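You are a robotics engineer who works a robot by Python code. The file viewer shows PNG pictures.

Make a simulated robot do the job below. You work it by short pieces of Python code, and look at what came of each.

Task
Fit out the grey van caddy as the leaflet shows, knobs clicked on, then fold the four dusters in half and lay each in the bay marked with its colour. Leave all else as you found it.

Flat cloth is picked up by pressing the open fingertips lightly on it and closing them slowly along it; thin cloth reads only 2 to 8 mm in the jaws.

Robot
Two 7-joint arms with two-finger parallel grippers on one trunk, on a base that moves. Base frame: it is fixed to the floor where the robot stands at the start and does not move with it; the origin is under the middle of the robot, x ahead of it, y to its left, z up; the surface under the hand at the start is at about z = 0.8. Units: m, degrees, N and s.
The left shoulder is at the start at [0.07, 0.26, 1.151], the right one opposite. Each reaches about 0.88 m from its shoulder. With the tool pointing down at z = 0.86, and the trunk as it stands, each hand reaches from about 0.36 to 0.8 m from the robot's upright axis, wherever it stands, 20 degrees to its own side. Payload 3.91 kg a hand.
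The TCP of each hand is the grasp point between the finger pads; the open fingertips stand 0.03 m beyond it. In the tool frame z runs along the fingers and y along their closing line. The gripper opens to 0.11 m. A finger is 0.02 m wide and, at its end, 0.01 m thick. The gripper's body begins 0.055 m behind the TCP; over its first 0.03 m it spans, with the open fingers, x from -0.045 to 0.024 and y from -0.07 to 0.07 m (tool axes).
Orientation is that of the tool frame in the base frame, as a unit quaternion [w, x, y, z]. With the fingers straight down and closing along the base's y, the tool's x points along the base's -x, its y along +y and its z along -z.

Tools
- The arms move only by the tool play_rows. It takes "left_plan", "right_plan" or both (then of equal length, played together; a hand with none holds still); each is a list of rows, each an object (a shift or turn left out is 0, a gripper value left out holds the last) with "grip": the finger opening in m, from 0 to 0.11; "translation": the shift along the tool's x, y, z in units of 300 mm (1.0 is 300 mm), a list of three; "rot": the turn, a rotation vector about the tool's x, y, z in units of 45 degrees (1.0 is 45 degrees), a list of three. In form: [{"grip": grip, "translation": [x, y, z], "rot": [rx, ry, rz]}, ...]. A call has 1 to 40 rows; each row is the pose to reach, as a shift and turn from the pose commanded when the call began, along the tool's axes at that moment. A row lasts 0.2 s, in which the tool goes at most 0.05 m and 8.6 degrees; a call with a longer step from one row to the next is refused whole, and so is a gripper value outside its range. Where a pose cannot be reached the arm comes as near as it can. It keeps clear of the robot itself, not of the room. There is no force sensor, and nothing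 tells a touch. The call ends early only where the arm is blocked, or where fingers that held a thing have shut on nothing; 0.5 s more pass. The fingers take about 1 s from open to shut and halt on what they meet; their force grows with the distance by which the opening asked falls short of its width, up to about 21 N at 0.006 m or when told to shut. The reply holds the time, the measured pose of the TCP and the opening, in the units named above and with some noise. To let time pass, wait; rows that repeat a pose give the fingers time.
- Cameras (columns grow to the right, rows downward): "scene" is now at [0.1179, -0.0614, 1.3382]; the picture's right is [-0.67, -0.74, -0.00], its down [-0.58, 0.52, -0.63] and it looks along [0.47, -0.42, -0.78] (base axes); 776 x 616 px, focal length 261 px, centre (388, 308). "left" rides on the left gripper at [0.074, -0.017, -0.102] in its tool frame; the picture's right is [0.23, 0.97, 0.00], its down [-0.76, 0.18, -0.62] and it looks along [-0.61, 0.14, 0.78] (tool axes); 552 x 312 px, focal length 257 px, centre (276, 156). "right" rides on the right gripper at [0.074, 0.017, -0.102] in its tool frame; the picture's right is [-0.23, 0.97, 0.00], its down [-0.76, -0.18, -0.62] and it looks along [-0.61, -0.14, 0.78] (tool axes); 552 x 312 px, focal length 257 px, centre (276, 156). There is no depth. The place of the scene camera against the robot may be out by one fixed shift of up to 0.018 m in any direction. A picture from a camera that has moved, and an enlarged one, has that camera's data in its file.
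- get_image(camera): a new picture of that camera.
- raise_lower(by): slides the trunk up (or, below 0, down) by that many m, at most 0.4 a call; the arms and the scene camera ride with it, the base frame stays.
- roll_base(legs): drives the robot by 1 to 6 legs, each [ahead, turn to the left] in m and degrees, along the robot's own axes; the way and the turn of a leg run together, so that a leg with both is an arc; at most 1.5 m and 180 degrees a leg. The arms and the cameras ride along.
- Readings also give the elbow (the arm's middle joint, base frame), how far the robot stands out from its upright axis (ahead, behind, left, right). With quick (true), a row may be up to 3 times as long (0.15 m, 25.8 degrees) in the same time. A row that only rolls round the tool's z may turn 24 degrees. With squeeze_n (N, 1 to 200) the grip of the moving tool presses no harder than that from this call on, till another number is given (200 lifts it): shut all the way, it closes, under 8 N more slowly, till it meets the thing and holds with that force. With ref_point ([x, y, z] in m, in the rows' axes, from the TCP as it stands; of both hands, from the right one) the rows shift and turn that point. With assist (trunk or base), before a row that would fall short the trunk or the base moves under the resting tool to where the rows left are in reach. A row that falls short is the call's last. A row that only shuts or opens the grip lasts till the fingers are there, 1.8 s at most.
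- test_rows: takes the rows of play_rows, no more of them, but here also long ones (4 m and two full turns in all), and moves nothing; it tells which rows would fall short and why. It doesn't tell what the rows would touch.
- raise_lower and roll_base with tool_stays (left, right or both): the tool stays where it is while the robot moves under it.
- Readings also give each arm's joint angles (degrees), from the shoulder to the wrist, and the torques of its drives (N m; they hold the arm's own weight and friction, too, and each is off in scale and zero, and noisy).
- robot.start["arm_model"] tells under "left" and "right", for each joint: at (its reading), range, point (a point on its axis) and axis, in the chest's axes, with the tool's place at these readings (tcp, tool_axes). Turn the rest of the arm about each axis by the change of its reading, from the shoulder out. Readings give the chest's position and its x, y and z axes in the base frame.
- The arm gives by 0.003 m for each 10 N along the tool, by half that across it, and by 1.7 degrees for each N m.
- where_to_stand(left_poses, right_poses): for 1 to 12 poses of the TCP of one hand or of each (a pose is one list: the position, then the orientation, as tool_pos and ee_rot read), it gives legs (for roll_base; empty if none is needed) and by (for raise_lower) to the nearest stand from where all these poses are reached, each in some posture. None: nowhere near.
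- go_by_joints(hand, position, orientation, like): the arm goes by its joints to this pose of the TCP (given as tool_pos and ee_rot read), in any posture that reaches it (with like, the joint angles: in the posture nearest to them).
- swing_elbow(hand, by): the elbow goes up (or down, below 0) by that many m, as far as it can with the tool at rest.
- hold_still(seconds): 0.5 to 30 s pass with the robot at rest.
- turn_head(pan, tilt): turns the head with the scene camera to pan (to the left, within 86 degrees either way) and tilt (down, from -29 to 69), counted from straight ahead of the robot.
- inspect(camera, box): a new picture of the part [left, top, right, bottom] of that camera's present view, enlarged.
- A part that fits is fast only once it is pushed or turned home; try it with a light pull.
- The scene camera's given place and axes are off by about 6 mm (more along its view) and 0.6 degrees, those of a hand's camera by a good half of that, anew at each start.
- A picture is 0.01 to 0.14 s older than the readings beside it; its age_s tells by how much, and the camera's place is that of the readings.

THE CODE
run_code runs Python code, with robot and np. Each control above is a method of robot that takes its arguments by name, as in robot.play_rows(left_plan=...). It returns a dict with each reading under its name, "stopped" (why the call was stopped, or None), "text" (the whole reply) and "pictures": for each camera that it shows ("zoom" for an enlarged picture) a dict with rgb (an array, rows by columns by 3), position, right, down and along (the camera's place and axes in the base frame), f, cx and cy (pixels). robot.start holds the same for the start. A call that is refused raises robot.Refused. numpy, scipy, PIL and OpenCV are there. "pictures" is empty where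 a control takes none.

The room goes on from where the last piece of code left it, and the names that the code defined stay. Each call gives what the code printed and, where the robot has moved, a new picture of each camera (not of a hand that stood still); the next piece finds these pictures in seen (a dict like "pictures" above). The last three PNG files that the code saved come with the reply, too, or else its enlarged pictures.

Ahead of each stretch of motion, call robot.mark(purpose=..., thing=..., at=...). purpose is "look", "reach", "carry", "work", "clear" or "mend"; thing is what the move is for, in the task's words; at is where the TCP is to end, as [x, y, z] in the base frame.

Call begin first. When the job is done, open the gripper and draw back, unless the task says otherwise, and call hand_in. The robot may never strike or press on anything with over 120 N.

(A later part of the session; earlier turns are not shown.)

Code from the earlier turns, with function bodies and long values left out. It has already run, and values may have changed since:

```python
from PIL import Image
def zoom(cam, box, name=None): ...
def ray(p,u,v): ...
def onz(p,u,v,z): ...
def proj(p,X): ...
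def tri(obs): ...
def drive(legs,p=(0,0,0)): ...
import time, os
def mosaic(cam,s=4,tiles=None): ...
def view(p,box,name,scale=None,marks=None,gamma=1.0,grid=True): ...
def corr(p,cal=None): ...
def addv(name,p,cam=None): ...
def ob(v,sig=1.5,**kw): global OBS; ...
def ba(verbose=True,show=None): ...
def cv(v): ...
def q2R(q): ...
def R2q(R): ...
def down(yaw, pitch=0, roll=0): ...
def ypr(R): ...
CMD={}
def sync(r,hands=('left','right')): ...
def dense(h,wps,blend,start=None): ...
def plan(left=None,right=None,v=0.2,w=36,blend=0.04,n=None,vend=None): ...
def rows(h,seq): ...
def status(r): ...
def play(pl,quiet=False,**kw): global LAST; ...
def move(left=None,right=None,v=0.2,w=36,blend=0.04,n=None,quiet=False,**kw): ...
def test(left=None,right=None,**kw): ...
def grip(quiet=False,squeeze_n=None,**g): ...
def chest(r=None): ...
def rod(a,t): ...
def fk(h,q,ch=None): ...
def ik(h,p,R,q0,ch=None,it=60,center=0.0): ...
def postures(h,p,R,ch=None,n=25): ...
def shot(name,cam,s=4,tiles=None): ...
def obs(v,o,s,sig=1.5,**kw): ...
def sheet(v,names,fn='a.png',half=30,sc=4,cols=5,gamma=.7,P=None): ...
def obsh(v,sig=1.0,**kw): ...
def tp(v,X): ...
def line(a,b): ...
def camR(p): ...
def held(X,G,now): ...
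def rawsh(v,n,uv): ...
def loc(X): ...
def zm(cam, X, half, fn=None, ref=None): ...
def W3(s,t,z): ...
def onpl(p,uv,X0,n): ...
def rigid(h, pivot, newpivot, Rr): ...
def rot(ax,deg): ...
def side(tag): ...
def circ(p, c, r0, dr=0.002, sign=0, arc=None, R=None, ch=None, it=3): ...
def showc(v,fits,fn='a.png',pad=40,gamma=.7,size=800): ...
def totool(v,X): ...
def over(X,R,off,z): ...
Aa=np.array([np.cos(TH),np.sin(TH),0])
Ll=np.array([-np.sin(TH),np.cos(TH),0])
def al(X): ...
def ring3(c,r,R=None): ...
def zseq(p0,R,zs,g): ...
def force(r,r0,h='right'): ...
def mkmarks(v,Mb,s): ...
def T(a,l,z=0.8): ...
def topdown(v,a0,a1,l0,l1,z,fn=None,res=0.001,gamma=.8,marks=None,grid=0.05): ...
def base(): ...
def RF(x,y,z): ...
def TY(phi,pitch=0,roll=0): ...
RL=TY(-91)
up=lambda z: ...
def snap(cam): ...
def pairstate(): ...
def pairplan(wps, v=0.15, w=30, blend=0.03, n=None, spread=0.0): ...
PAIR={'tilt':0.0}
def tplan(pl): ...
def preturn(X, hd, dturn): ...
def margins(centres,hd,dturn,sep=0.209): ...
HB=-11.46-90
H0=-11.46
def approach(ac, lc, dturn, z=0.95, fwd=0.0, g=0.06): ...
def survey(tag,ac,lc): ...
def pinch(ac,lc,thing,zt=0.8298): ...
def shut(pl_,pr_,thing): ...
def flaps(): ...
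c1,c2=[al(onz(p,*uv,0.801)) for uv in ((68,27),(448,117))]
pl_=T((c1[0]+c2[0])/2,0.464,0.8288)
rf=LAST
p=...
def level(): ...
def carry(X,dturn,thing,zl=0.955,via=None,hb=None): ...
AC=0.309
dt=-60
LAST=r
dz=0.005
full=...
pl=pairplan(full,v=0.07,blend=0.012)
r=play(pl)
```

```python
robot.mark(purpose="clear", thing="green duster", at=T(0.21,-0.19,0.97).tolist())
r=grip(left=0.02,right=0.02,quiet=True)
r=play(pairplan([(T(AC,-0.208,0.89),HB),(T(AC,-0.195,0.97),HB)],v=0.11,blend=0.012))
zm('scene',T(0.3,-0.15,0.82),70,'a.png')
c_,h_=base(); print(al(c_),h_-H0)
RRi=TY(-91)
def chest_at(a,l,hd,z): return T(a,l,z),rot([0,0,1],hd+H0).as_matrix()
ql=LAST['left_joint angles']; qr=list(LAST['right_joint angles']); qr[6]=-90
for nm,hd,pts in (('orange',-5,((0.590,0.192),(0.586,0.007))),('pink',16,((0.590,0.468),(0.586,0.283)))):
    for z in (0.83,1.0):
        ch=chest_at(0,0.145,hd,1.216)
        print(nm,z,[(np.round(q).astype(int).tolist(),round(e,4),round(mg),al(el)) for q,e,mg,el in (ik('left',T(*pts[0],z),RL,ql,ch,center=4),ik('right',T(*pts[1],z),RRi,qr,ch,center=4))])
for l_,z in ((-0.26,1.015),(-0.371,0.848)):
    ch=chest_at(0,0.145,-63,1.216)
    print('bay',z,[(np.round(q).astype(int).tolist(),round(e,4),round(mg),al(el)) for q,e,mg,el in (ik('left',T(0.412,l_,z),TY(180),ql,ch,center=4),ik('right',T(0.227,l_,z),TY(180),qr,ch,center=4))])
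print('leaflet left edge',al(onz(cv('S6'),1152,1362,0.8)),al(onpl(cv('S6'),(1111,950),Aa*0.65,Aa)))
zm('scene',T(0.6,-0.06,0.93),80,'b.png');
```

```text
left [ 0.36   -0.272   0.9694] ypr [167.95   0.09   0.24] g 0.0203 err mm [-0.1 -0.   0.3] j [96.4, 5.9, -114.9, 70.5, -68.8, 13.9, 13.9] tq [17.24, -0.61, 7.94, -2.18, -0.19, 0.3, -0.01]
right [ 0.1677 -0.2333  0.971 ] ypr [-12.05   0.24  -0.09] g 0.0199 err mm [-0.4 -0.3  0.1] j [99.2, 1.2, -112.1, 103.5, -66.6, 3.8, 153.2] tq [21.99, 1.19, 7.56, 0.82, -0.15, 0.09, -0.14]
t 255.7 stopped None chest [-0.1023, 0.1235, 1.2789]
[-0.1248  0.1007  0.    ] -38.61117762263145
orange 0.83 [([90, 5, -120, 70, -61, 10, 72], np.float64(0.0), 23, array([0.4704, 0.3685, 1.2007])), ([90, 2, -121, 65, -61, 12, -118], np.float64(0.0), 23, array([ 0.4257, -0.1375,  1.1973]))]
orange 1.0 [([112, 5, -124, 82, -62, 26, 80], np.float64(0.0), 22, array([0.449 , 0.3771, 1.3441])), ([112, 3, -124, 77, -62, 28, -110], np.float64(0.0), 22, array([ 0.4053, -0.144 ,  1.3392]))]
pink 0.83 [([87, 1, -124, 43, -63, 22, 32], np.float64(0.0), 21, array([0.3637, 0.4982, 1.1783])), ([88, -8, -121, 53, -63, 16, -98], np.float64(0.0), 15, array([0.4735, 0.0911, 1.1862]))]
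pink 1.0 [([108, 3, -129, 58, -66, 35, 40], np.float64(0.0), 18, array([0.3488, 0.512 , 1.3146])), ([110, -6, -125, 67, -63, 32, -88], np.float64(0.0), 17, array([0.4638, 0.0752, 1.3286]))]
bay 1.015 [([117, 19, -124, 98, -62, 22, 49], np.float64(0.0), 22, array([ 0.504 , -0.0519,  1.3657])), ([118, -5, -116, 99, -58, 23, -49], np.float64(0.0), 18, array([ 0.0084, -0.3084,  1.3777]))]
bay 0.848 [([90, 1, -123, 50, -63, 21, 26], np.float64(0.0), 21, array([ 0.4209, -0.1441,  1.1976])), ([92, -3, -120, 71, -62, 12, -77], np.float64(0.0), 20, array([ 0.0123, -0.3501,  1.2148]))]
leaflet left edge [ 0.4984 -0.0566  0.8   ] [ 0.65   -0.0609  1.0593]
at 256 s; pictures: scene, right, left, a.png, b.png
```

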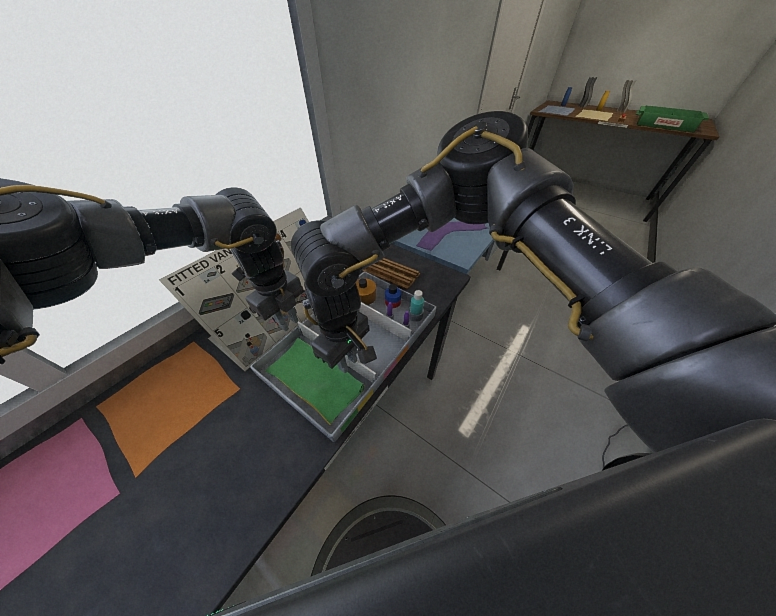

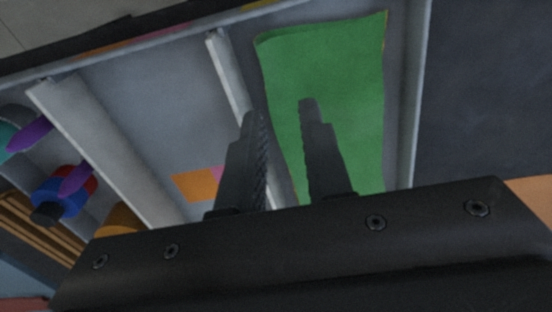

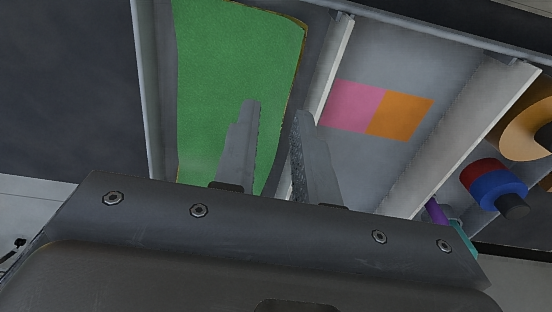

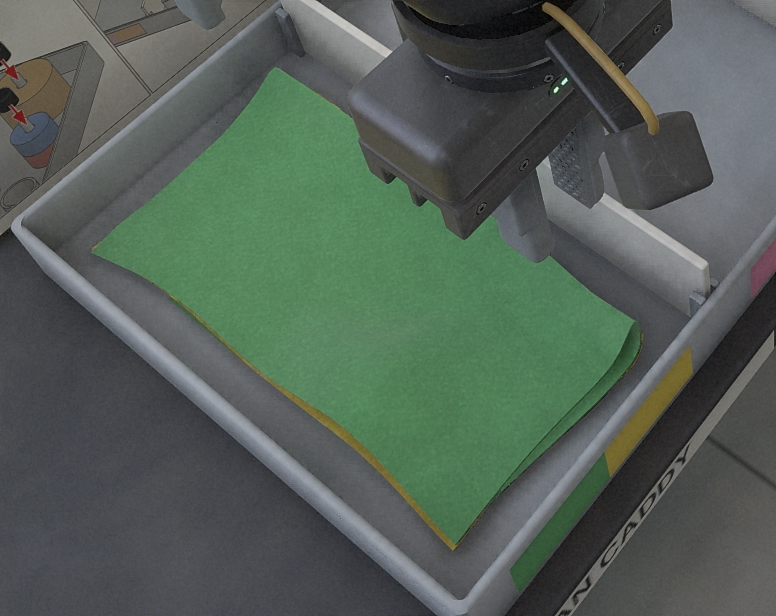

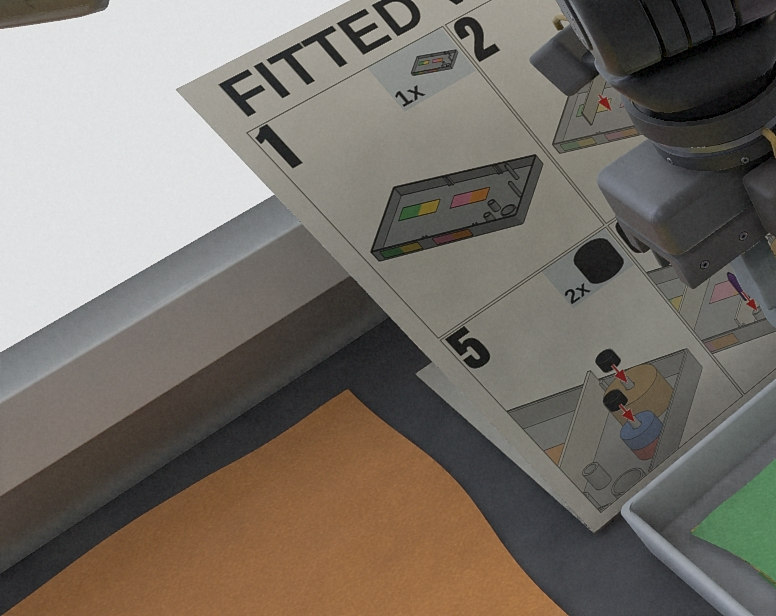

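```python
pz=zm('scene',T(0.6,-0.06,0.93),80); 
for uvz,uv6 in (((177,89),(1111,950)),((594,531),(1152,1362))):
    X,e=tri([(corr(pz),*uvz),(cv('S6'),*uv6)]); print(al(X),e)
def rows(h,seq):
    p0,R0_,g0=CMD[h]; o=[]; gl=g0; prev=np.zeros(3)
    for p,R,g in seq:
        rv=np.degrees((R0_.inv()*R).as_rotvec()); n_=np.linalg.norm(rv)
        if n_>1e-6:
            alt=rv*(n_-360)/n_
            if np.linalg.norm(alt-prev)<np.linalg.norm(rv-prev): rv=alt
        prev=rv
        d={'translation':(R0_.inv().apply(p-p0)/0.3).tolist(),'rot':(rv/45).tolist()}
        if abs(g-gl)>1e-6: d['grip']=float(np.clip(g,0,.11)); gl=g
        o.append(d)
    return o
legs=[[0,58],[0.132,0],[0,-24.5]]
c,h=base(); e=drive(legs,(c[0],c[1],h))[-1]; print(al(np.array([e[0],e[1],0])),e[2]-H0); dturn=e[2]-h
def back(X): return c+rot([0,0,1],h).apply(rot([0,0,1],-e[2]).apply(X-[e[0],e[1],0]))
Xl=back(T(0.57,0.207,1.02)); Xr=back(T(0.565,0.022,1.02))
y0=ypr(CMD['right'][1])[0]; y1=269+H0-dturn; print(y0,y1)
p0=CMD['right'][0]
W={'left':[(CMD['left'][0]*.2+Xl*.8+rot([0,0,1],h).apply([0,0.03,0]),down(-91+H0-dturn-8),0.06),(Xl,down(-91+H0-dturn),0.06)],
   'right':[(p0+(Xr-p0)*f,down(y0+(y1-y0)*f),0.02+0.04*f) for f in (1/3,2/3,1)]}
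t_=test(**W,w=41)
```

```text
[ 0.6566 -0.0576  1.0562] [array([2. , 1.7]), array([-0.3, -1.6])]
[ 0.4985 -0.0568  0.8012] [array([1.2, 0.8]), array([-0.1, -1.1])]
[-0.0003  0.1445  0.    ] -5.111177622631434
-12.0488269712116 224.04000000000002
32 rows: every row is in reach
at 256 s; pictures: scene, 871_zoom.png
```

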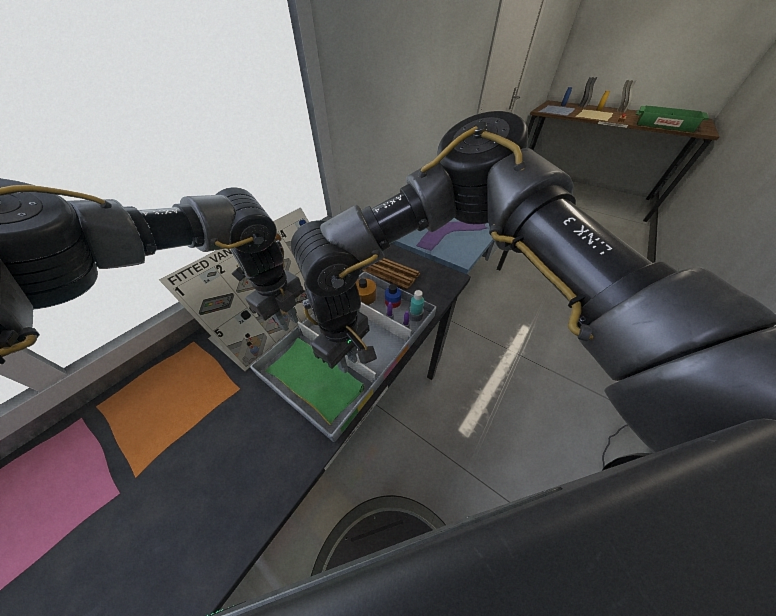

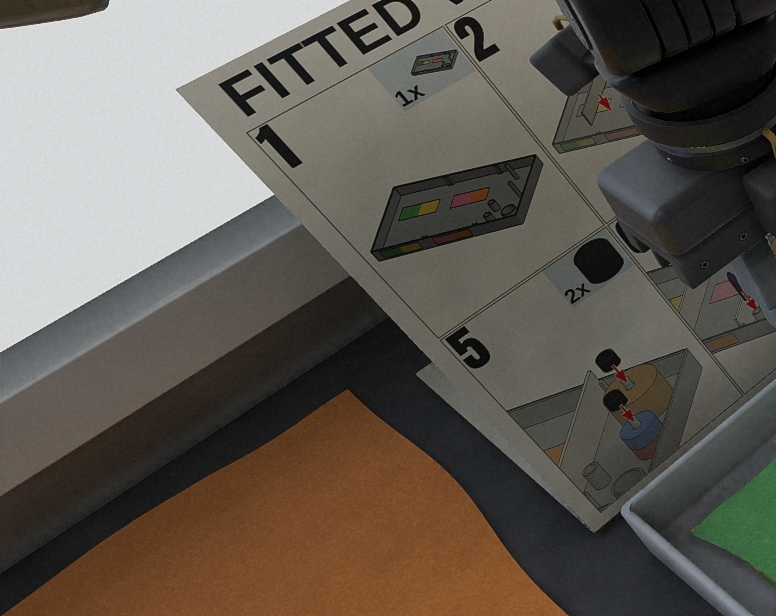

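```python
robot.mark(purpose="reach", thing="orange duster", at=T(0.586,0.012,0.83).tolist())
r=move(**W,w=41)
r=robot.roll_base(legs=legs); LAST=r; sync(r); print(r['stopped'],al(CMD['left'][0]),al(CMD['right'][0]),al(base()[0]),base()[1]-H0)
assert CMD['right'][0]@Ll>0.005
r=robot.raise_lower(by=-0.06); LAST=r; sync(r); status(r)
survey('45',0.589,0.094)
```

```text
left [ 0.345  -0.2357  1.0205] ypr [-135.95   -0.02    0.26] g 0.0602 err mm [-0.4 -0.4  0.5] j [103.1, 11.4, -112.2, 86.3, -71.3, 13.8, 78.8] tq [16.68, 0.2, 8.63, -2.02, -0.06, 0.23, -0.01]
right [ 0.2111 -0.3627  1.0198] ypr [-135.95    0.17   -0.19] g 0.0588 err mm [-0.  -0.1 -0.2] j [109.7, 1.2, -127.4, 81.8, -55.9, 24.7, -102.6] tq [24.38, 2.97, 5.89, -1.13, -0.1, -0.12, -0.14]
t 262.6 stopped None chest [-0.1022, 0.1235, 1.2763]
None [0.5698 0.2231 1.0201] [0.5696 0.0379 1.0196] [0.0016 0.1467 0.    ] -3.7463675653640696
left [0.6025 0.1063 0.9609] ypr [-101.12   -0.09    0.07] g 0.0602 err mm [0. 0. 0.] j [103.3, 11.5, -112.1, 86.4, -71.4, 14.1, 78.8] tq [16.25, -0.34, 8.38, -1.97, 0.02, 0.14, 0.04]
right [ 0.5656 -0.075   0.9605] ypr [-101.28    0.18   -0.15] g 0.0588 err mm [0. 0. 0.] j [109.9, 1.2, -127.4, 81.9, -56.0, 24.7, -102.5] tq [23.57, 2.0, 5.49, -1.81, -0.01, -0.05, -0.19]
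t 269.6 stopped None chest [0.0303, 0.1447, 1.2151]
at 270 s; pictures: scene, right, left, a.png
```

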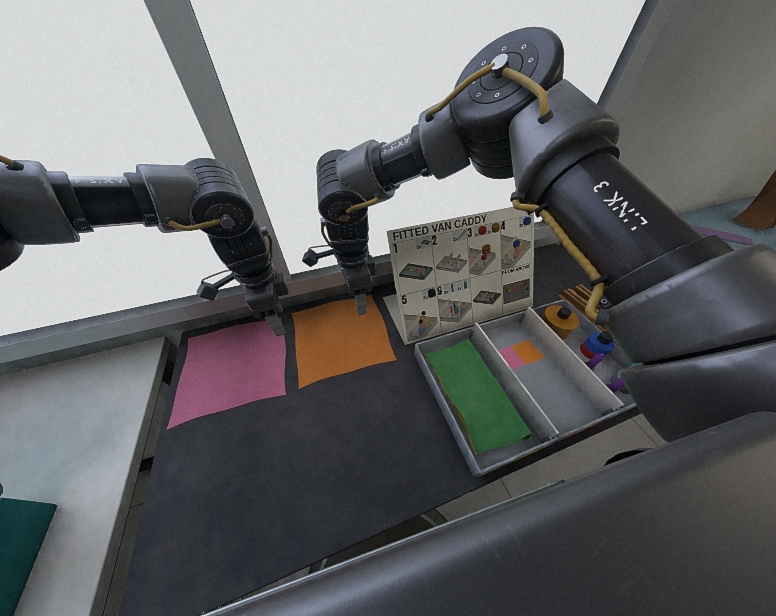

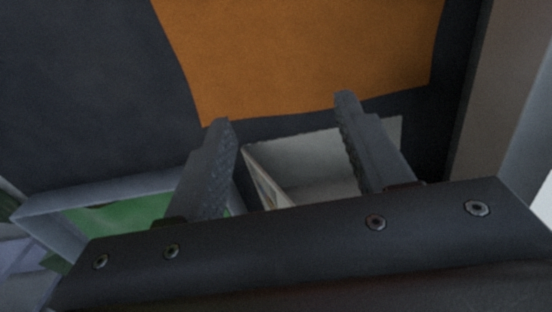

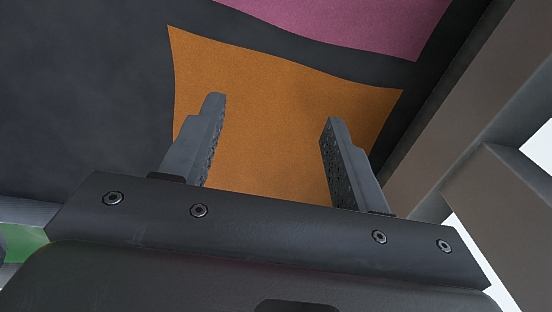

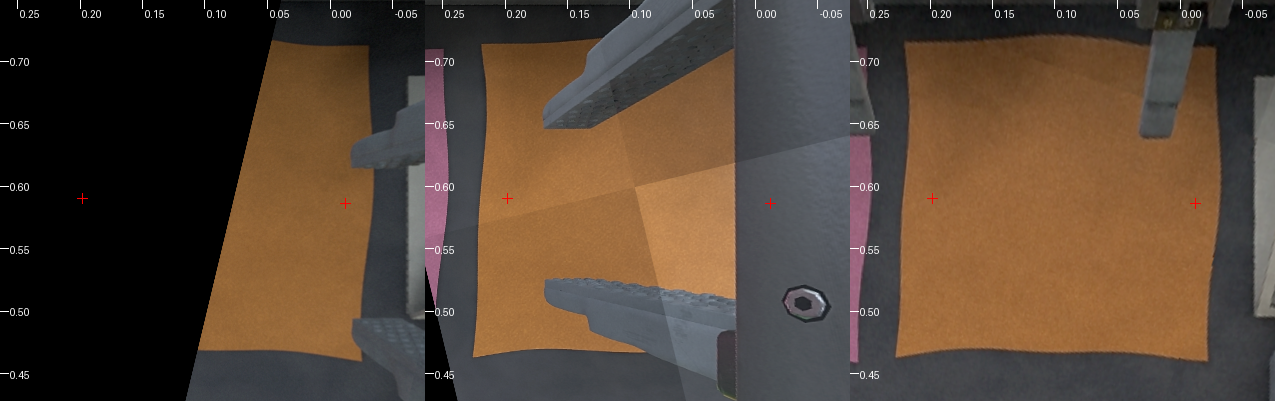

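```python
RLo=TY(-90.6); RRo=TY(-90.6)
def touch(pl_,pr_,RL_,RR_):
    rf=move(left=[(pl_+up(.05),RL_,0.06),(pl_+up(.01),RL_)],right=[(pr_+up(.05),RR_,0.06),(pr_+up(.01),RR_)],v=0.12,quiet=True)
    r=move(left=[(pl_,RL_)],right=[(pr_,RR_)],v=0.03,n=3); print(force(r,rf,'left'),force(r,rf,'right'))
pl_=T(0.590,0.193,0.8287); pr_=T(0.588,0.013,0.8297)
t_=test(left=[(pl_+up(.05),RLo),(pl_,RLo)],right=[(pr_+up(.05),RRo),(pr_,RRo)]); assert 'every row' in t_['text']
touch(pl_,pr_,RLo,RRo)
zm('scene',T(0.6,-0.0,0.93),90,'b.png');
```

```text
6 rows: every row is in reach
left [0.617  0.0718 0.8308] ypr [-102.09   -0.16   -0.02] g 0.0602 err mm [ 0.4 -0.1  2.1] j [89.0, 2.4, -118.8, 67.0, -62.9, 9.9, 70.3] tq [15.12, -1.21, 6.48, -1.42, -0.1, 0.23, 0.0]
right [ 0.5793 -0.1039  0.832 ] ypr [-102.02    0.07    0.09] g 0.0588 err mm [0.4 0.2 2.3] j [92.7, 1.4, -128.2, 67.9, -54.9, 16.0, -112.5] tq [21.62, 1.29, 4.42, 0.15, -0.31, -0.05, -0.05]
t 272.6 stopped None chest [0.0294, 0.1449, 1.2172]
[-0.2 -0.1  3.9] [0.3 0.1 7.1]
at 273 s; pictures: scene, right, left, b.png
```

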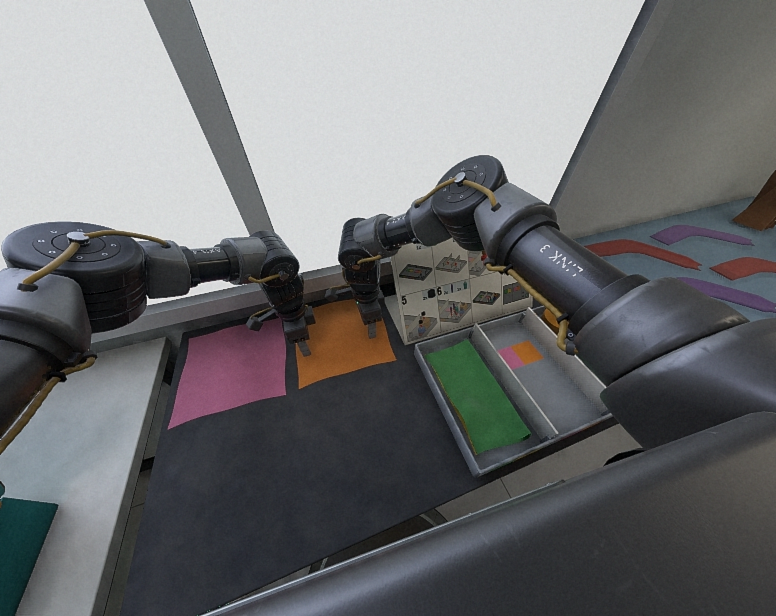

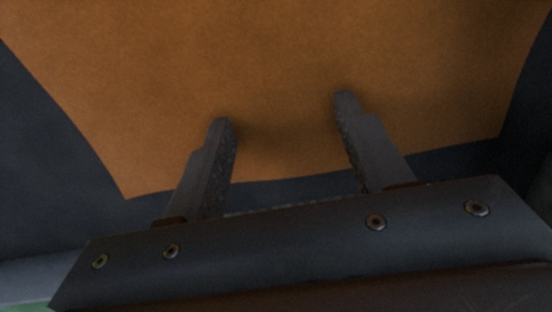

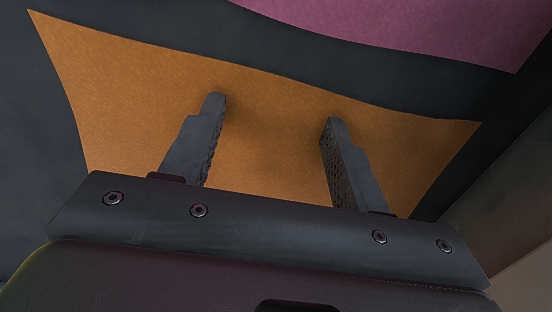

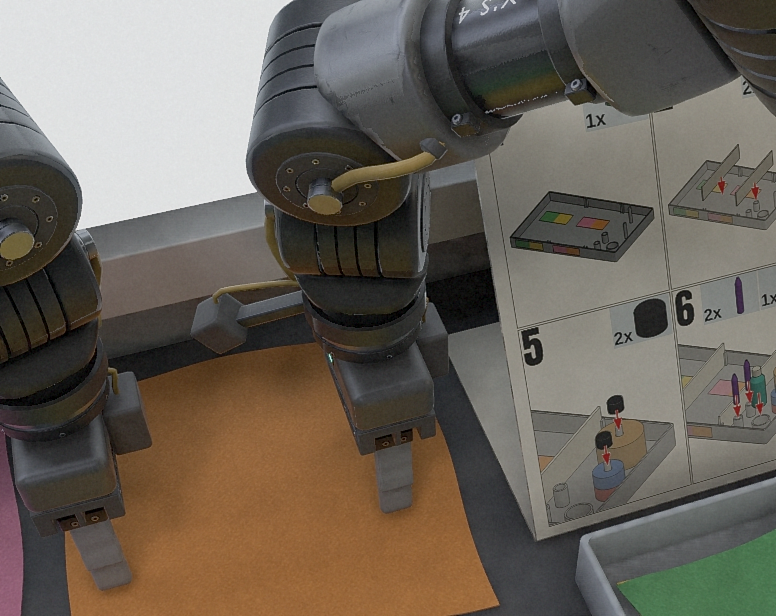

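```python
c0,h0=pairstate()
robot.mark(purpose="work",thing="orange duster",at=[float(x) for x in CMD['right'][0]])
try:
    r=play({h:[(CMD[h][0],CMD[h][1],g) for g in (0.048,0.036,0.024,0.012,0.0)] for h in ('left','right')})
except RuntimeError as e:
    print('stop')
print(LAST['left_grip_width'],LAST['right_grip_width'])
```

```text
left [0.615  0.0714 0.8308] ypr [-102.02    0.02   -0.16] g 0.0024 err mm [-1.6 -0.5  2.1] j [88.9, 2.5, -118.5, 67.2, -63.1, 9.9, 70.5] tq [16.41, 0.76, 6.17, -2.63, 0.16, -0.5, 0.01]
right [ 0.578  -0.103   0.8321] ypr [-101.7     0.07    0.09] g 0.0046 err mm [-0.9  1.1  2.4] j [92.7, 1.4, -128.2, 68.2, -54.9, 15.8, -112.6] tq [22.82, 1.27, 4.26, -0.44, 0.02, -0.41, -0.1]
t 280.1 stopped None chest [0.0288, 0.1449, 1.2169]
0.0024 0.0046
at 280 s; pictures: scene, right, left
```

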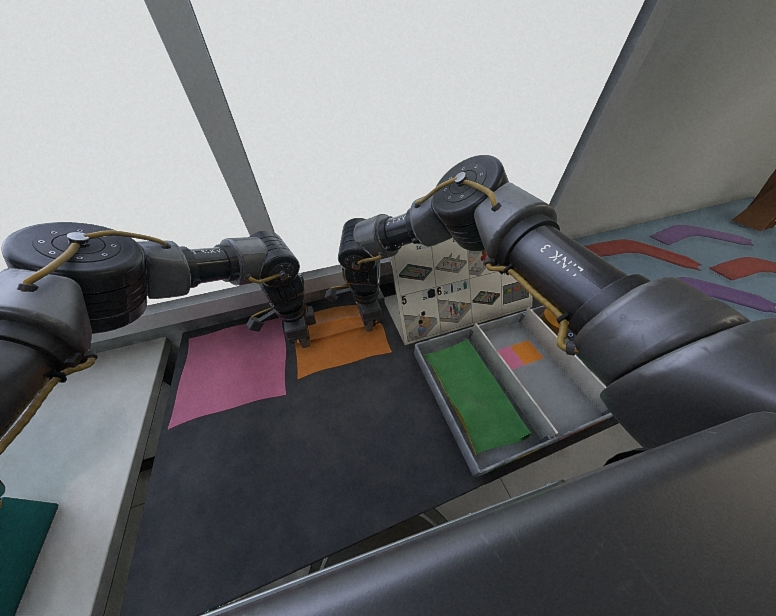

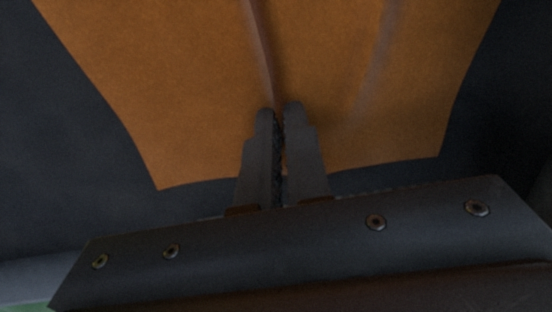

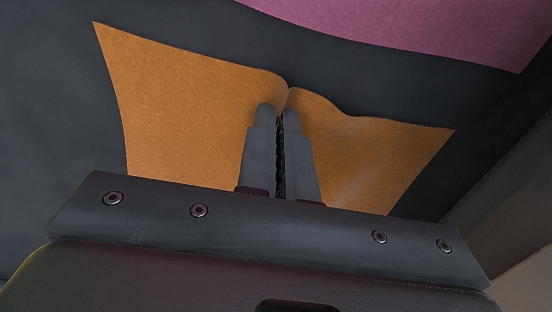

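```python
a=robot.inspect(camera='left',box=[200,60,380,200])['pictures']['zoom']['rgb']
b=robot.inspect(camera='right',box=[200,60,380,200])['pictures']['zoom']['rgb']
c=robot.inspect(camera='scene',box=[270,270,420,390])['pictures']['zoom']['rgb']
Image.fromarray(a).save('a.png');Image.fromarray(b).save('b.png');Image.fromarray(c).save('c.png')
print(PAIR, pairstate(), base(), HB)
```

```text
{'tilt': 0.0} (array([ 0.5977, -0.0161,  0.8292]), np.float64(-12.09659357596351)) (array([0.0288, 0.1449, 0.    ]), np.float64(-15.19532142429591)) -101.46000000000001
at 280 s; pictures: a.png, b.png, c.png
```

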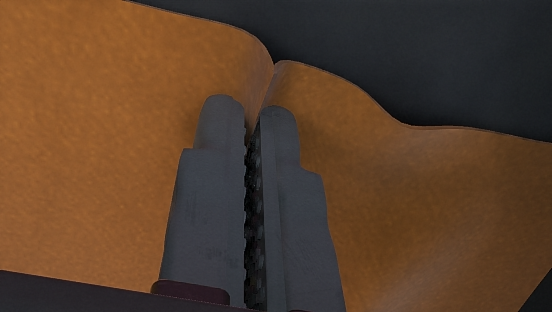

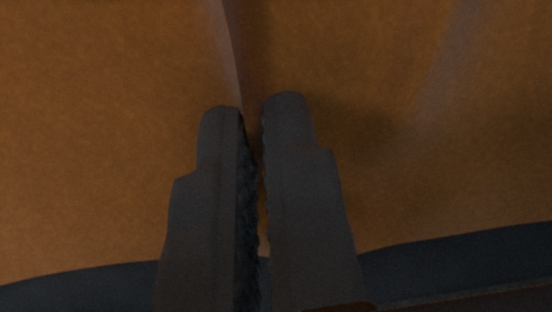

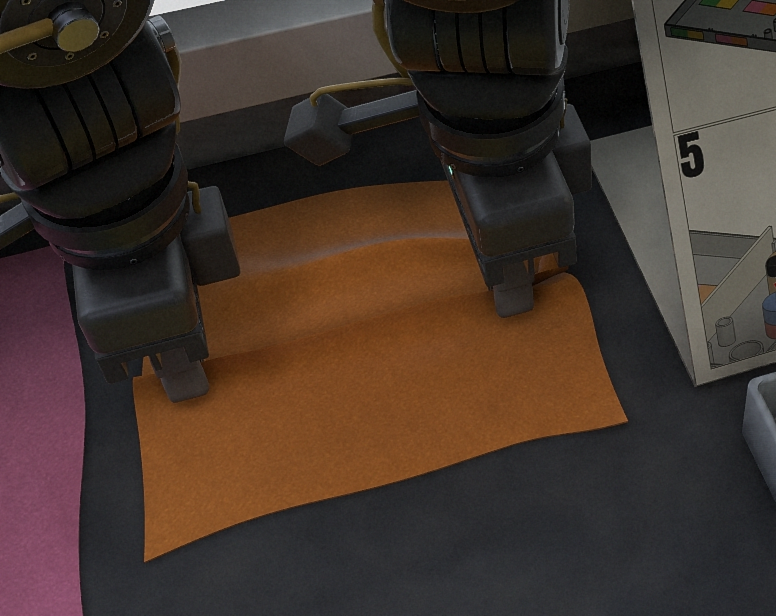

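```python
c,hb=base(); dturn=(-63+H0)-hb; print('dturn',dturn)
Xo=T(0.275,-0.24,1.025)
c0,h0=pairstate(); X1,h1=preturn(Xo,HB,dturn); print(al(X1),h1-H0)
u1=c0+up(0.09)+0.012*Ll-0.01*Aa; u2=c0+up(0.15)+0.03*Ll-0.045*Aa
pl=pairplan([(u1,h0),(u2,h0-4),(X1,h1)],v=0.11,w=28,blend=0.03)
ok=tplan(pl)
for i in range(0,len(pl['left']),2): print(np.round(al(pl['left'][i][0]),3),np.round(al(pl['right'][i][0]),3))
# IK margins at the laying poses
cc,RRc=chest(); ch=(cc,rot([0,0,1],dturn).as_matrix()@RRc)
for X in (Xo,T(0.326,-0.265,1.0),T(0.326,-0.371,0.848),T(0.326,-0.36,0.97)):
    o=[]
    for h,sg in (('left',1),('right',-1)):
        p=X+rot([0,0,1],HB).apply([0,sg*0.09,0]); q,e,mg,el=ik(h,p,down(HB-90),LAST[h+'_joint angles'],ch,center=4); o.append((h[0],round(mg),round(e*1000),np.round(q).tolist()))
    print(o)
```

```text
dturn -59.264678575704096
[0.4735 0.1864 1.025 ] -30.73532142429591
17 rows: every row is in reach
[0.59  0.194 0.832] [0.588 0.014 0.833]
[0.587 0.197 0.859] [0.585 0.017 0.86 ]
[0.582 0.203 0.9  ] [0.58  0.023 0.901]
[0.571 0.21  0.937] [0.565 0.03  0.938]
[0.555 0.221 0.969] [0.542 0.042 0.97 ]
[0.543 0.235 0.99 ] [0.509 0.058 0.991]
[0.534 0.249 1.005] [0.472 0.08  1.006]
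[0.523 0.26  1.019] [0.439 0.101 1.02 ]
[0.52  0.264 1.024] [0.428 0.109 1.026]
[('l', 23, 0, [119.0, 17.0, -122.0, 106.0, -61.0, 21.0, 59.0]), ('r', 22, 0, [120.0, -1.0, -115.0, 110.0, -56.0, 20.0, -43.0])]
[('l', 22, 0, [114.0, 19.0, -124.0, 95.0, -62.0, 21.0, 48.0]), ('r', 17, 0, [115.0, -6.0, -117.0, 95.0, -59.0, 22.0, -51.0])]
[('l', 21, 0, [89.0, 1.0, -124.0, 48.0, -63.0, 22.0, 25.0]), ('r', 18, 0, [91.0, -5.0, -120.0, 67.0, -62.0, 13.0, -79.0])]
[('l', 20, 0, [105.0, 5.0, -126.0, 64.0, -64.0, 29.0, 34.0]), ('r', 19, 0, [108.0, -4.0, -121.0, 79.0, -61.0, 24.0, -69.0])]
at 280 s; pictures: scene
```

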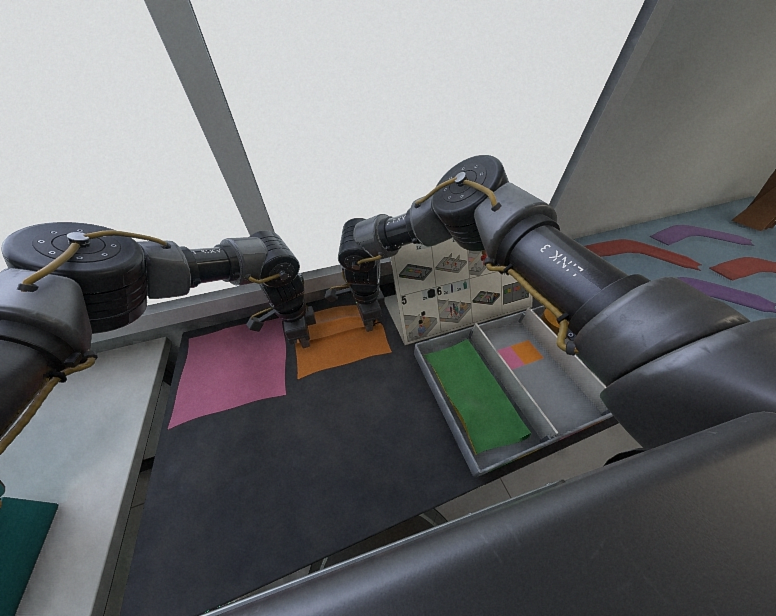

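```python
robot.mark(purpose="carry",thing="orange duster",at=[float(x) for x in T(0.236,-0.371,0.848)])
r=play(pl)
```

```text
left [0.5619 0.1554 1.024 ] ypr [-132.35    0.22   -0.35] g 0.0024 err mm [ 0.3  0.1 -0.5] j [114.5, 19.1, -114.0, 104.8, -69.1, 18.7, 57.0] tq [15.22, -0.81, 8.5, -2.82, -0.49, 0.16, 0.01]
right [0.441  0.0217 1.0247] ypr [-131.84   -0.05   -0.1 ] g 0.0032 err mm [ 0.3 -0.2 -0.8] j [114.1, 1.5, -105.8, 109.6, -67.6, 17.8, -45.0] tq [19.05, 3.06, 6.99, -0.06, -0.23, -0.01, -0.16]
t 284.0 stopped None chest [0.0306, 0.1446, 1.2158]
at 284 s; pictures: scene, right, left
```

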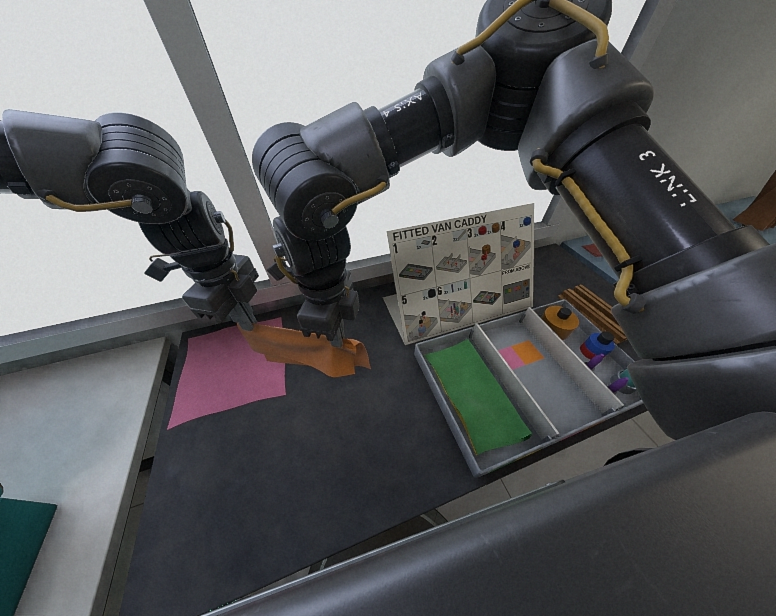

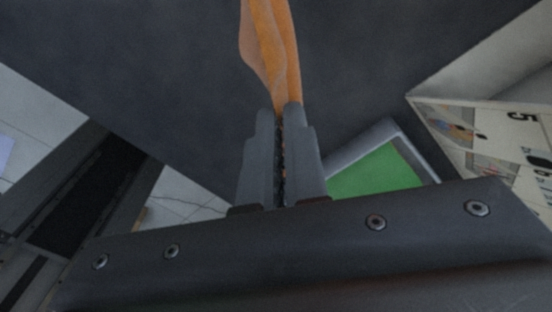

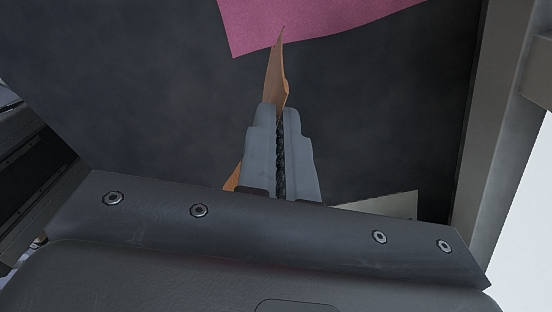

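```python
c=robot.inspect(camera='scene',box=[220,280,390,400])['pictures']['zoom']['rgb']
Image.fromarray(c).save('a.png')
b=robot.inspect(camera='right',box=[170,0,390,160])['pictures']['zoom']['rgb']
Image.fromarray(b).save('b.png')
```

```text
at 286 s; pictures: a.png, b.png
```

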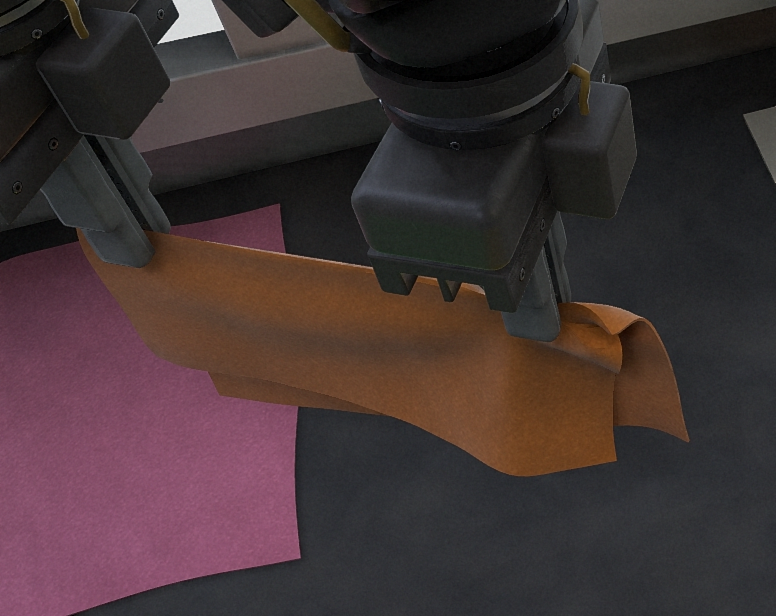

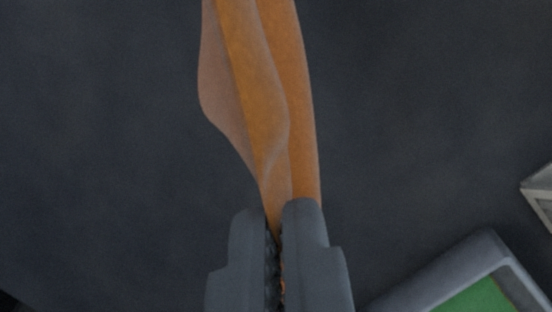

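```python
P=robot.inspect(camera='scene',box=[220,280,390,400])['pictures']['zoom']
def ray_(P,u,v):
    d=np.array(P['along'])+np.array(P['right'])*(u-P['cx'])/P['f']+np.array(P['down'])*(v-P['cy'])/P['f']; return np.array(P['position']),d/np.linalg.norm(d)
pL,pR=np.array(LAST['left_tool_pos']),np.array(LAST['right_tool_pos']); e=(pL-pR); e[2]=0; e/=np.linalg.norm(e); nrm=np.cross(e,[0,0,1])
def onplane(P,u,v,off=0):
    o,d=ray_(P,u,v); t=((pR+nrm*off-o)@nrm)/(d@nrm); X=o+t*d; return np.round([(X-pR)@e,X[2]-pR[2]+0.03],3)
for nm,(u,v) in dict(tipL=(128,262),tipR=(533,338),nearL=(160,357),farL=(220,395),nearR=(616,461),farR=(688,441),bulge=(520,476),topL=(80,232)).items():
    print(nm,[onplane(P,u,v,o).tolist() for o in (-0.015,0,0.015)])
print(nrm)
c=robot.inspect(camera='left',box=[190,0,370,130])['pictures']['zoom']['rgb']
Image.fromarray(c).save('a.png')
c=robot.inspect(camera='left',box=[180,120,300,210])['pictures']['zoom']['rgb']
Image.fromarray(c).save('b.png')
```

```text
tipL [[0.174, 0.024], [0.194, -0.001], [0.214, -0.026]]
tipR [[0.0, 0.022], [0.01, -0.003], [0.019, -0.028]]
nearL [[0.192, -0.053], [0.213, -0.083], [0.234, -0.113]]
farL [[0.171, -0.08], [0.192, -0.111], [0.212, -0.143]]
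nearR [[-0.024, -0.068], [-0.017, -0.099], [-0.009, -0.13]]
farR [[-0.059, -0.037], [-0.054, -0.066], [-0.048, -0.095]]
bulge [[0.026, -0.102], [0.037, -0.135], [0.047, -0.168]]
topL [[0.188, 0.04], [0.209, 0.016], [0.23, -0.008]]
[ 0.7417 -0.6707  0.    ]
at 286 s; pictures: a.png, b.png
```

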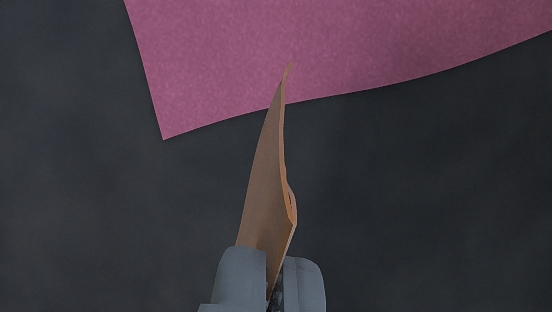

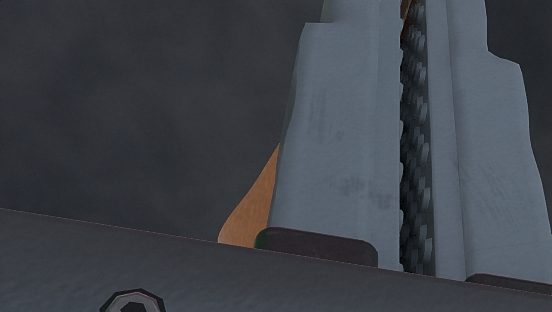

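```python
PL=robot.inspect(camera='left',box=[255,10,320,110])['pictures']['zoom']
Image.fromarray(PL['rgb']).save('a.png'); print(PL['rgb'].shape)
PS=robot.inspect(camera='scene',box=[228,305,318,380])['pictures']['zoom']
Image.fromarray(PS['rgb']).save('b.png'); print(PS['rgb'].shape)
PS2=robot.inspect(camera='scene',box=[300,320,390,395])['pictures']['zoom']
Image.fromarray(PS2['rgb']).save('c.png')
```

```text
(312, 552, 3)
(616, 776, 3)
at 286 s; pictures: a.png, b.png, c.png
```

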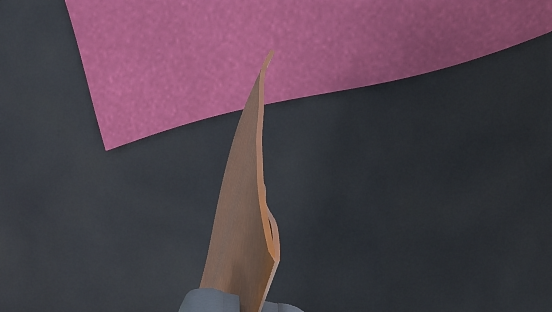

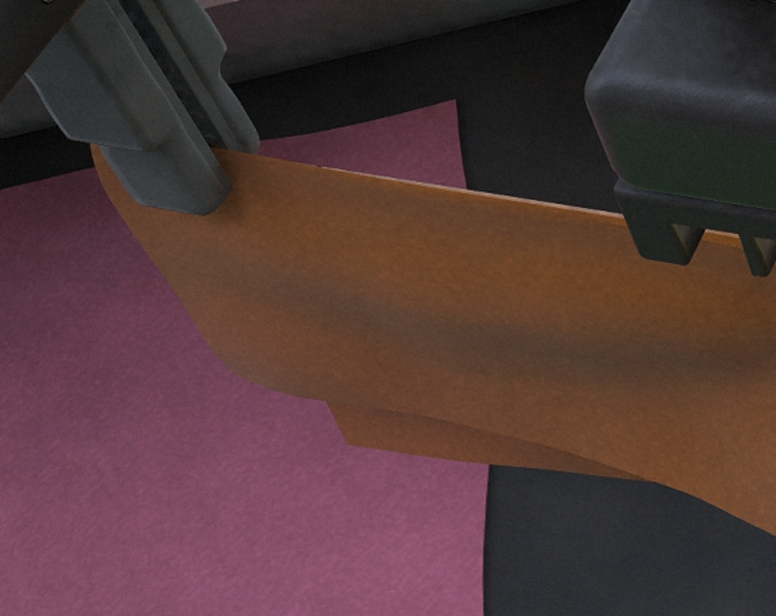

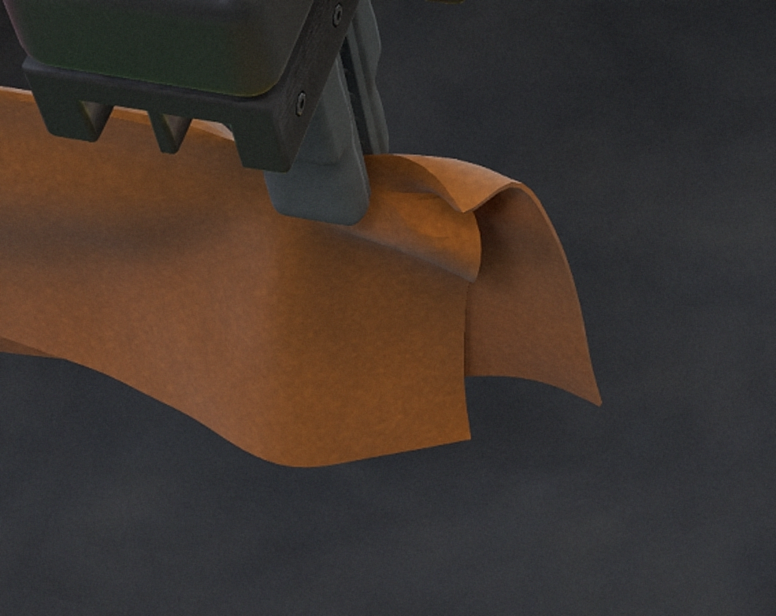

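```python
r=robot.roll_base(legs=[[0,float(dturn)]]); LAST=r; sync(r); print(r['text'])
print(al(CMD['left'][0]),al(CMD['right'][0]),pairstate()[1]-H0)
```

```text
clock: 288.9
left_tool_pos: [0.2993, -0.3141, 1.0234]
left_ee_rot: [0.002, 0.993, -0.115, -0.001]
left_grip_width: 0.0024
left_joint angles: [114.4, 19.4, -113.8, 105.2, -69.1, 18.1, 57.4]
left_joint torques: [14.81, 0.26, 8.43, -2.32, -0.35, 0.02, 0.04]
left_elbow: [0.477, -0.166, 1.356]
right_tool_pos: [0.1234, -0.2734, 1.0245]
right_ee_rot: [-0.001, 0.993, -0.115, 0.0]
right_grip_width: 0.0032
right_joint angles: [114.0, 1.5, -105.7, 109.7, -67.7, 17.7, -44.5]
right_joint torques: [19.78, 3.55, 6.48, -0.23, -0.4, 0.19, -0.13]
right_elbow: [-0.102, -0.321, 1.363]
trunk travel left (down, up): [-0.726, 0.214]
robot x, y, heading: [0.0324, 0.1456, -76.1]
stands out: [0.57, 0.28, 0.43, 0.32]
chest position: [0.0314, 0.1445, 1.2158]
chest axes: [[0.2405, -0.9706, -0.0002], [0.9706, 0.2405, -0.0007], [0.0007, 0.0, 1.0]]
head pan, tilt: [-15.1, 48.1]
[ 0.3557 -0.2484  1.0234] [ 0.1753 -0.2434  1.0245] -91.56791722461591
at 289 s; pictures: scene, right, left
```

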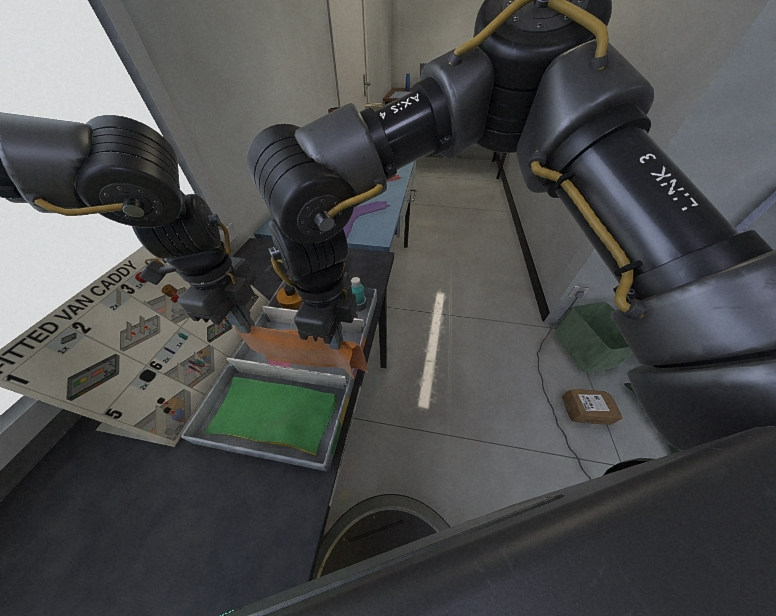

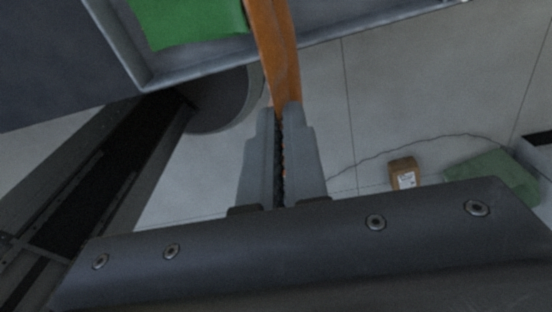

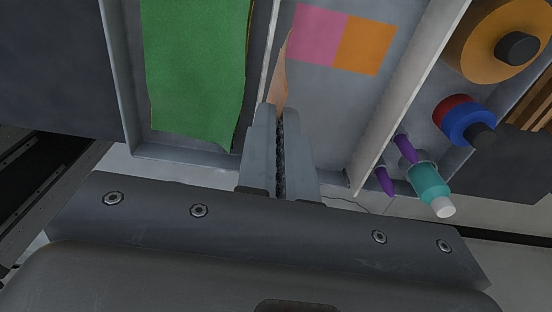

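```python
shot('Lo2','left',2,lambda i,j:True); shot('Ro2','right',2,lambda i,j:True); shot('So2','scene',2)
A_=[]
for v in ('Lo2','Ro2','So2'):
    topdown(v,0.12,0.52,-0.47,-0.05,0.846,'t.png',res=0.0008,marks=[[(0.1705,-0.075),(0.46,-0.075),(0.46,-0.45),(0.1705,-0.45),(0.1705,-0.075)]]); A_.append(np.array(Image.open('t.png')))
Image.fromarray(np.hstack(A_)).save('a.png')
A_=[]
for v in ('Lo2','Ro2','So2'):
    topdown(v,0.12,0.52,-0.47,-0.05,0.866,'t.png',res=0.0008,marks=[[(0.1705,-0.245),(0.46,-0.245)],[(0.46,-0.4057),(0.1705,-0.4057)]]); A_.append(np.array(Image.open('t.png')))
os.remove('t.png');Image.fromarray(np.hstack(A_)).save('b.png')
```

```text
at 289 s; pictures: a.png, b.png
```

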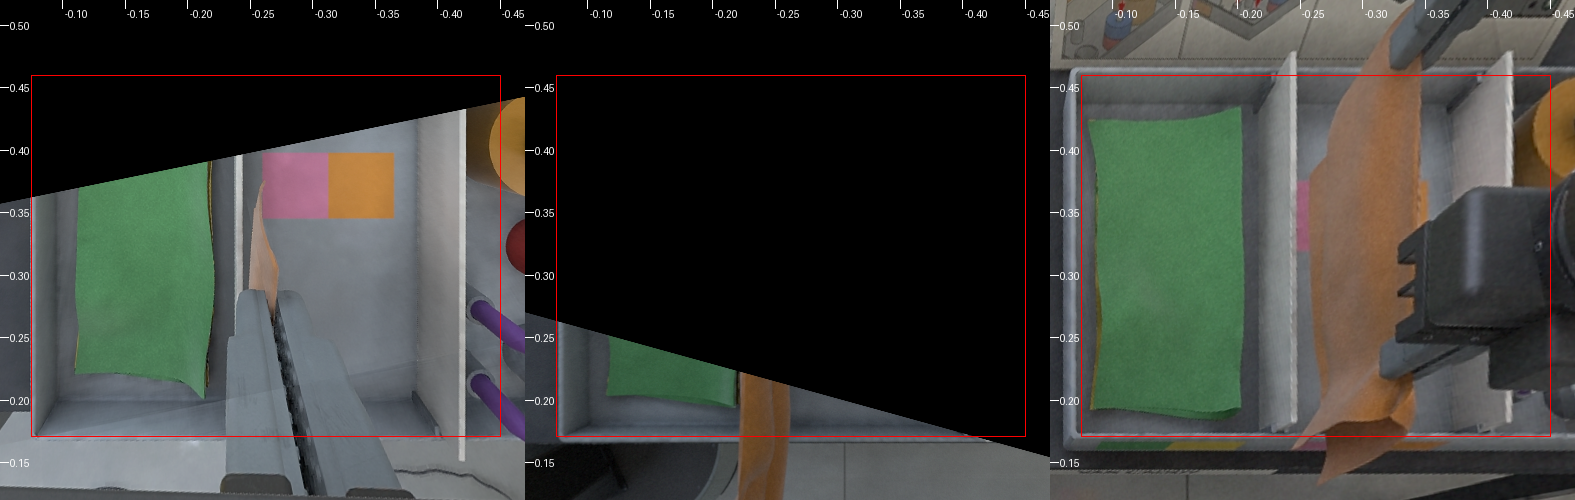

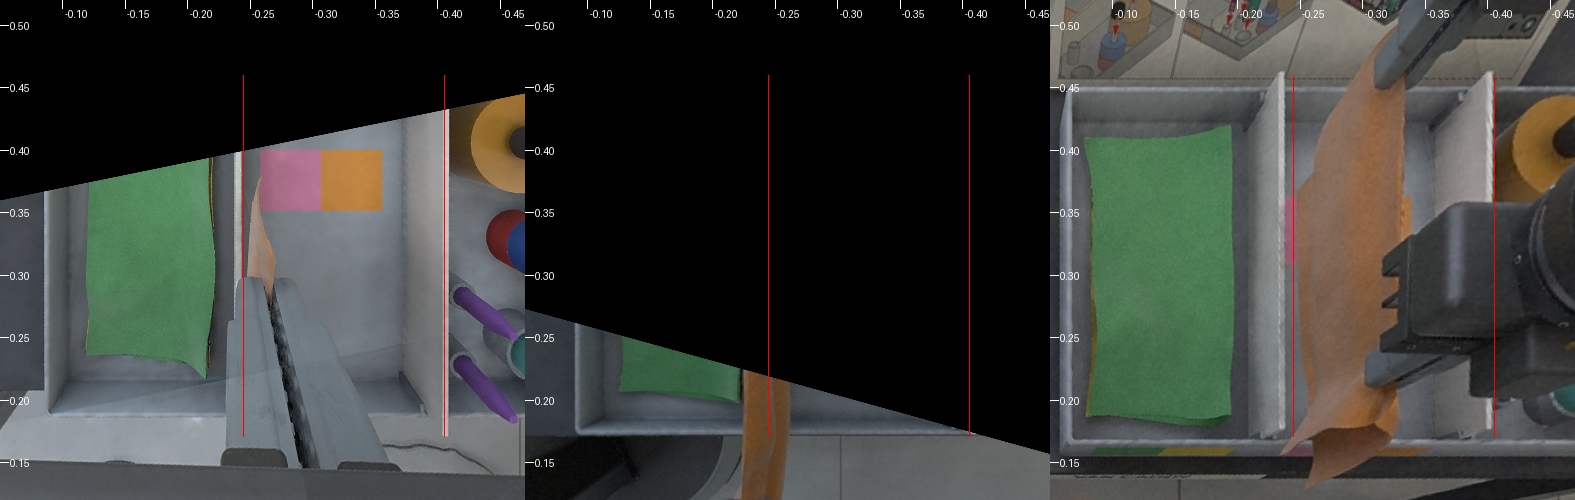

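```python
AC=0.33
pl=pairplan([(T(AC,-0.283,1.022),HB),(T(AC,-0.281,0.995),HB),(T(AC,-0.266,0.972),HB)],v=0.08,w=28,blend=0.012)
assert tplan(pl)
r=play(pl)
c=robot.inspect(camera='scene',box=[170,270,400,450])['pictures']['zoom']['rgb']
Image.fromarray(c).save('a.png')
```

```text
11 rows: every row is in reach
left [ 0.3589 -0.3442  0.9714] ypr [168.52  -0.16   0.44] g 0.0024 err mm [-0.1 -0.  -0. ] j [108.5, 22.7, -118.6, 95.8, -67.1, 14.4, 46.4] tq [15.94, -1.39, 8.66, -1.99, -0.38, 0.0, 0.05]
right [ 0.1828 -0.3085  0.9723] ypr [168.41   0.15  -0.33] g 0.0032 err mm [ 0.7 -0.2 -0.2] j [107.7, -7.3, -111.7, 90.7, -65.7, 17.5, -56.1] tq [21.51, 3.7, 6.67, 0.04, -0.32, 0.09, -0.13]
t 291.8 stopped None chest [0.0309, 0.1442, 1.2158]
at 292 s; pictures: scene, right, left, a.png
```

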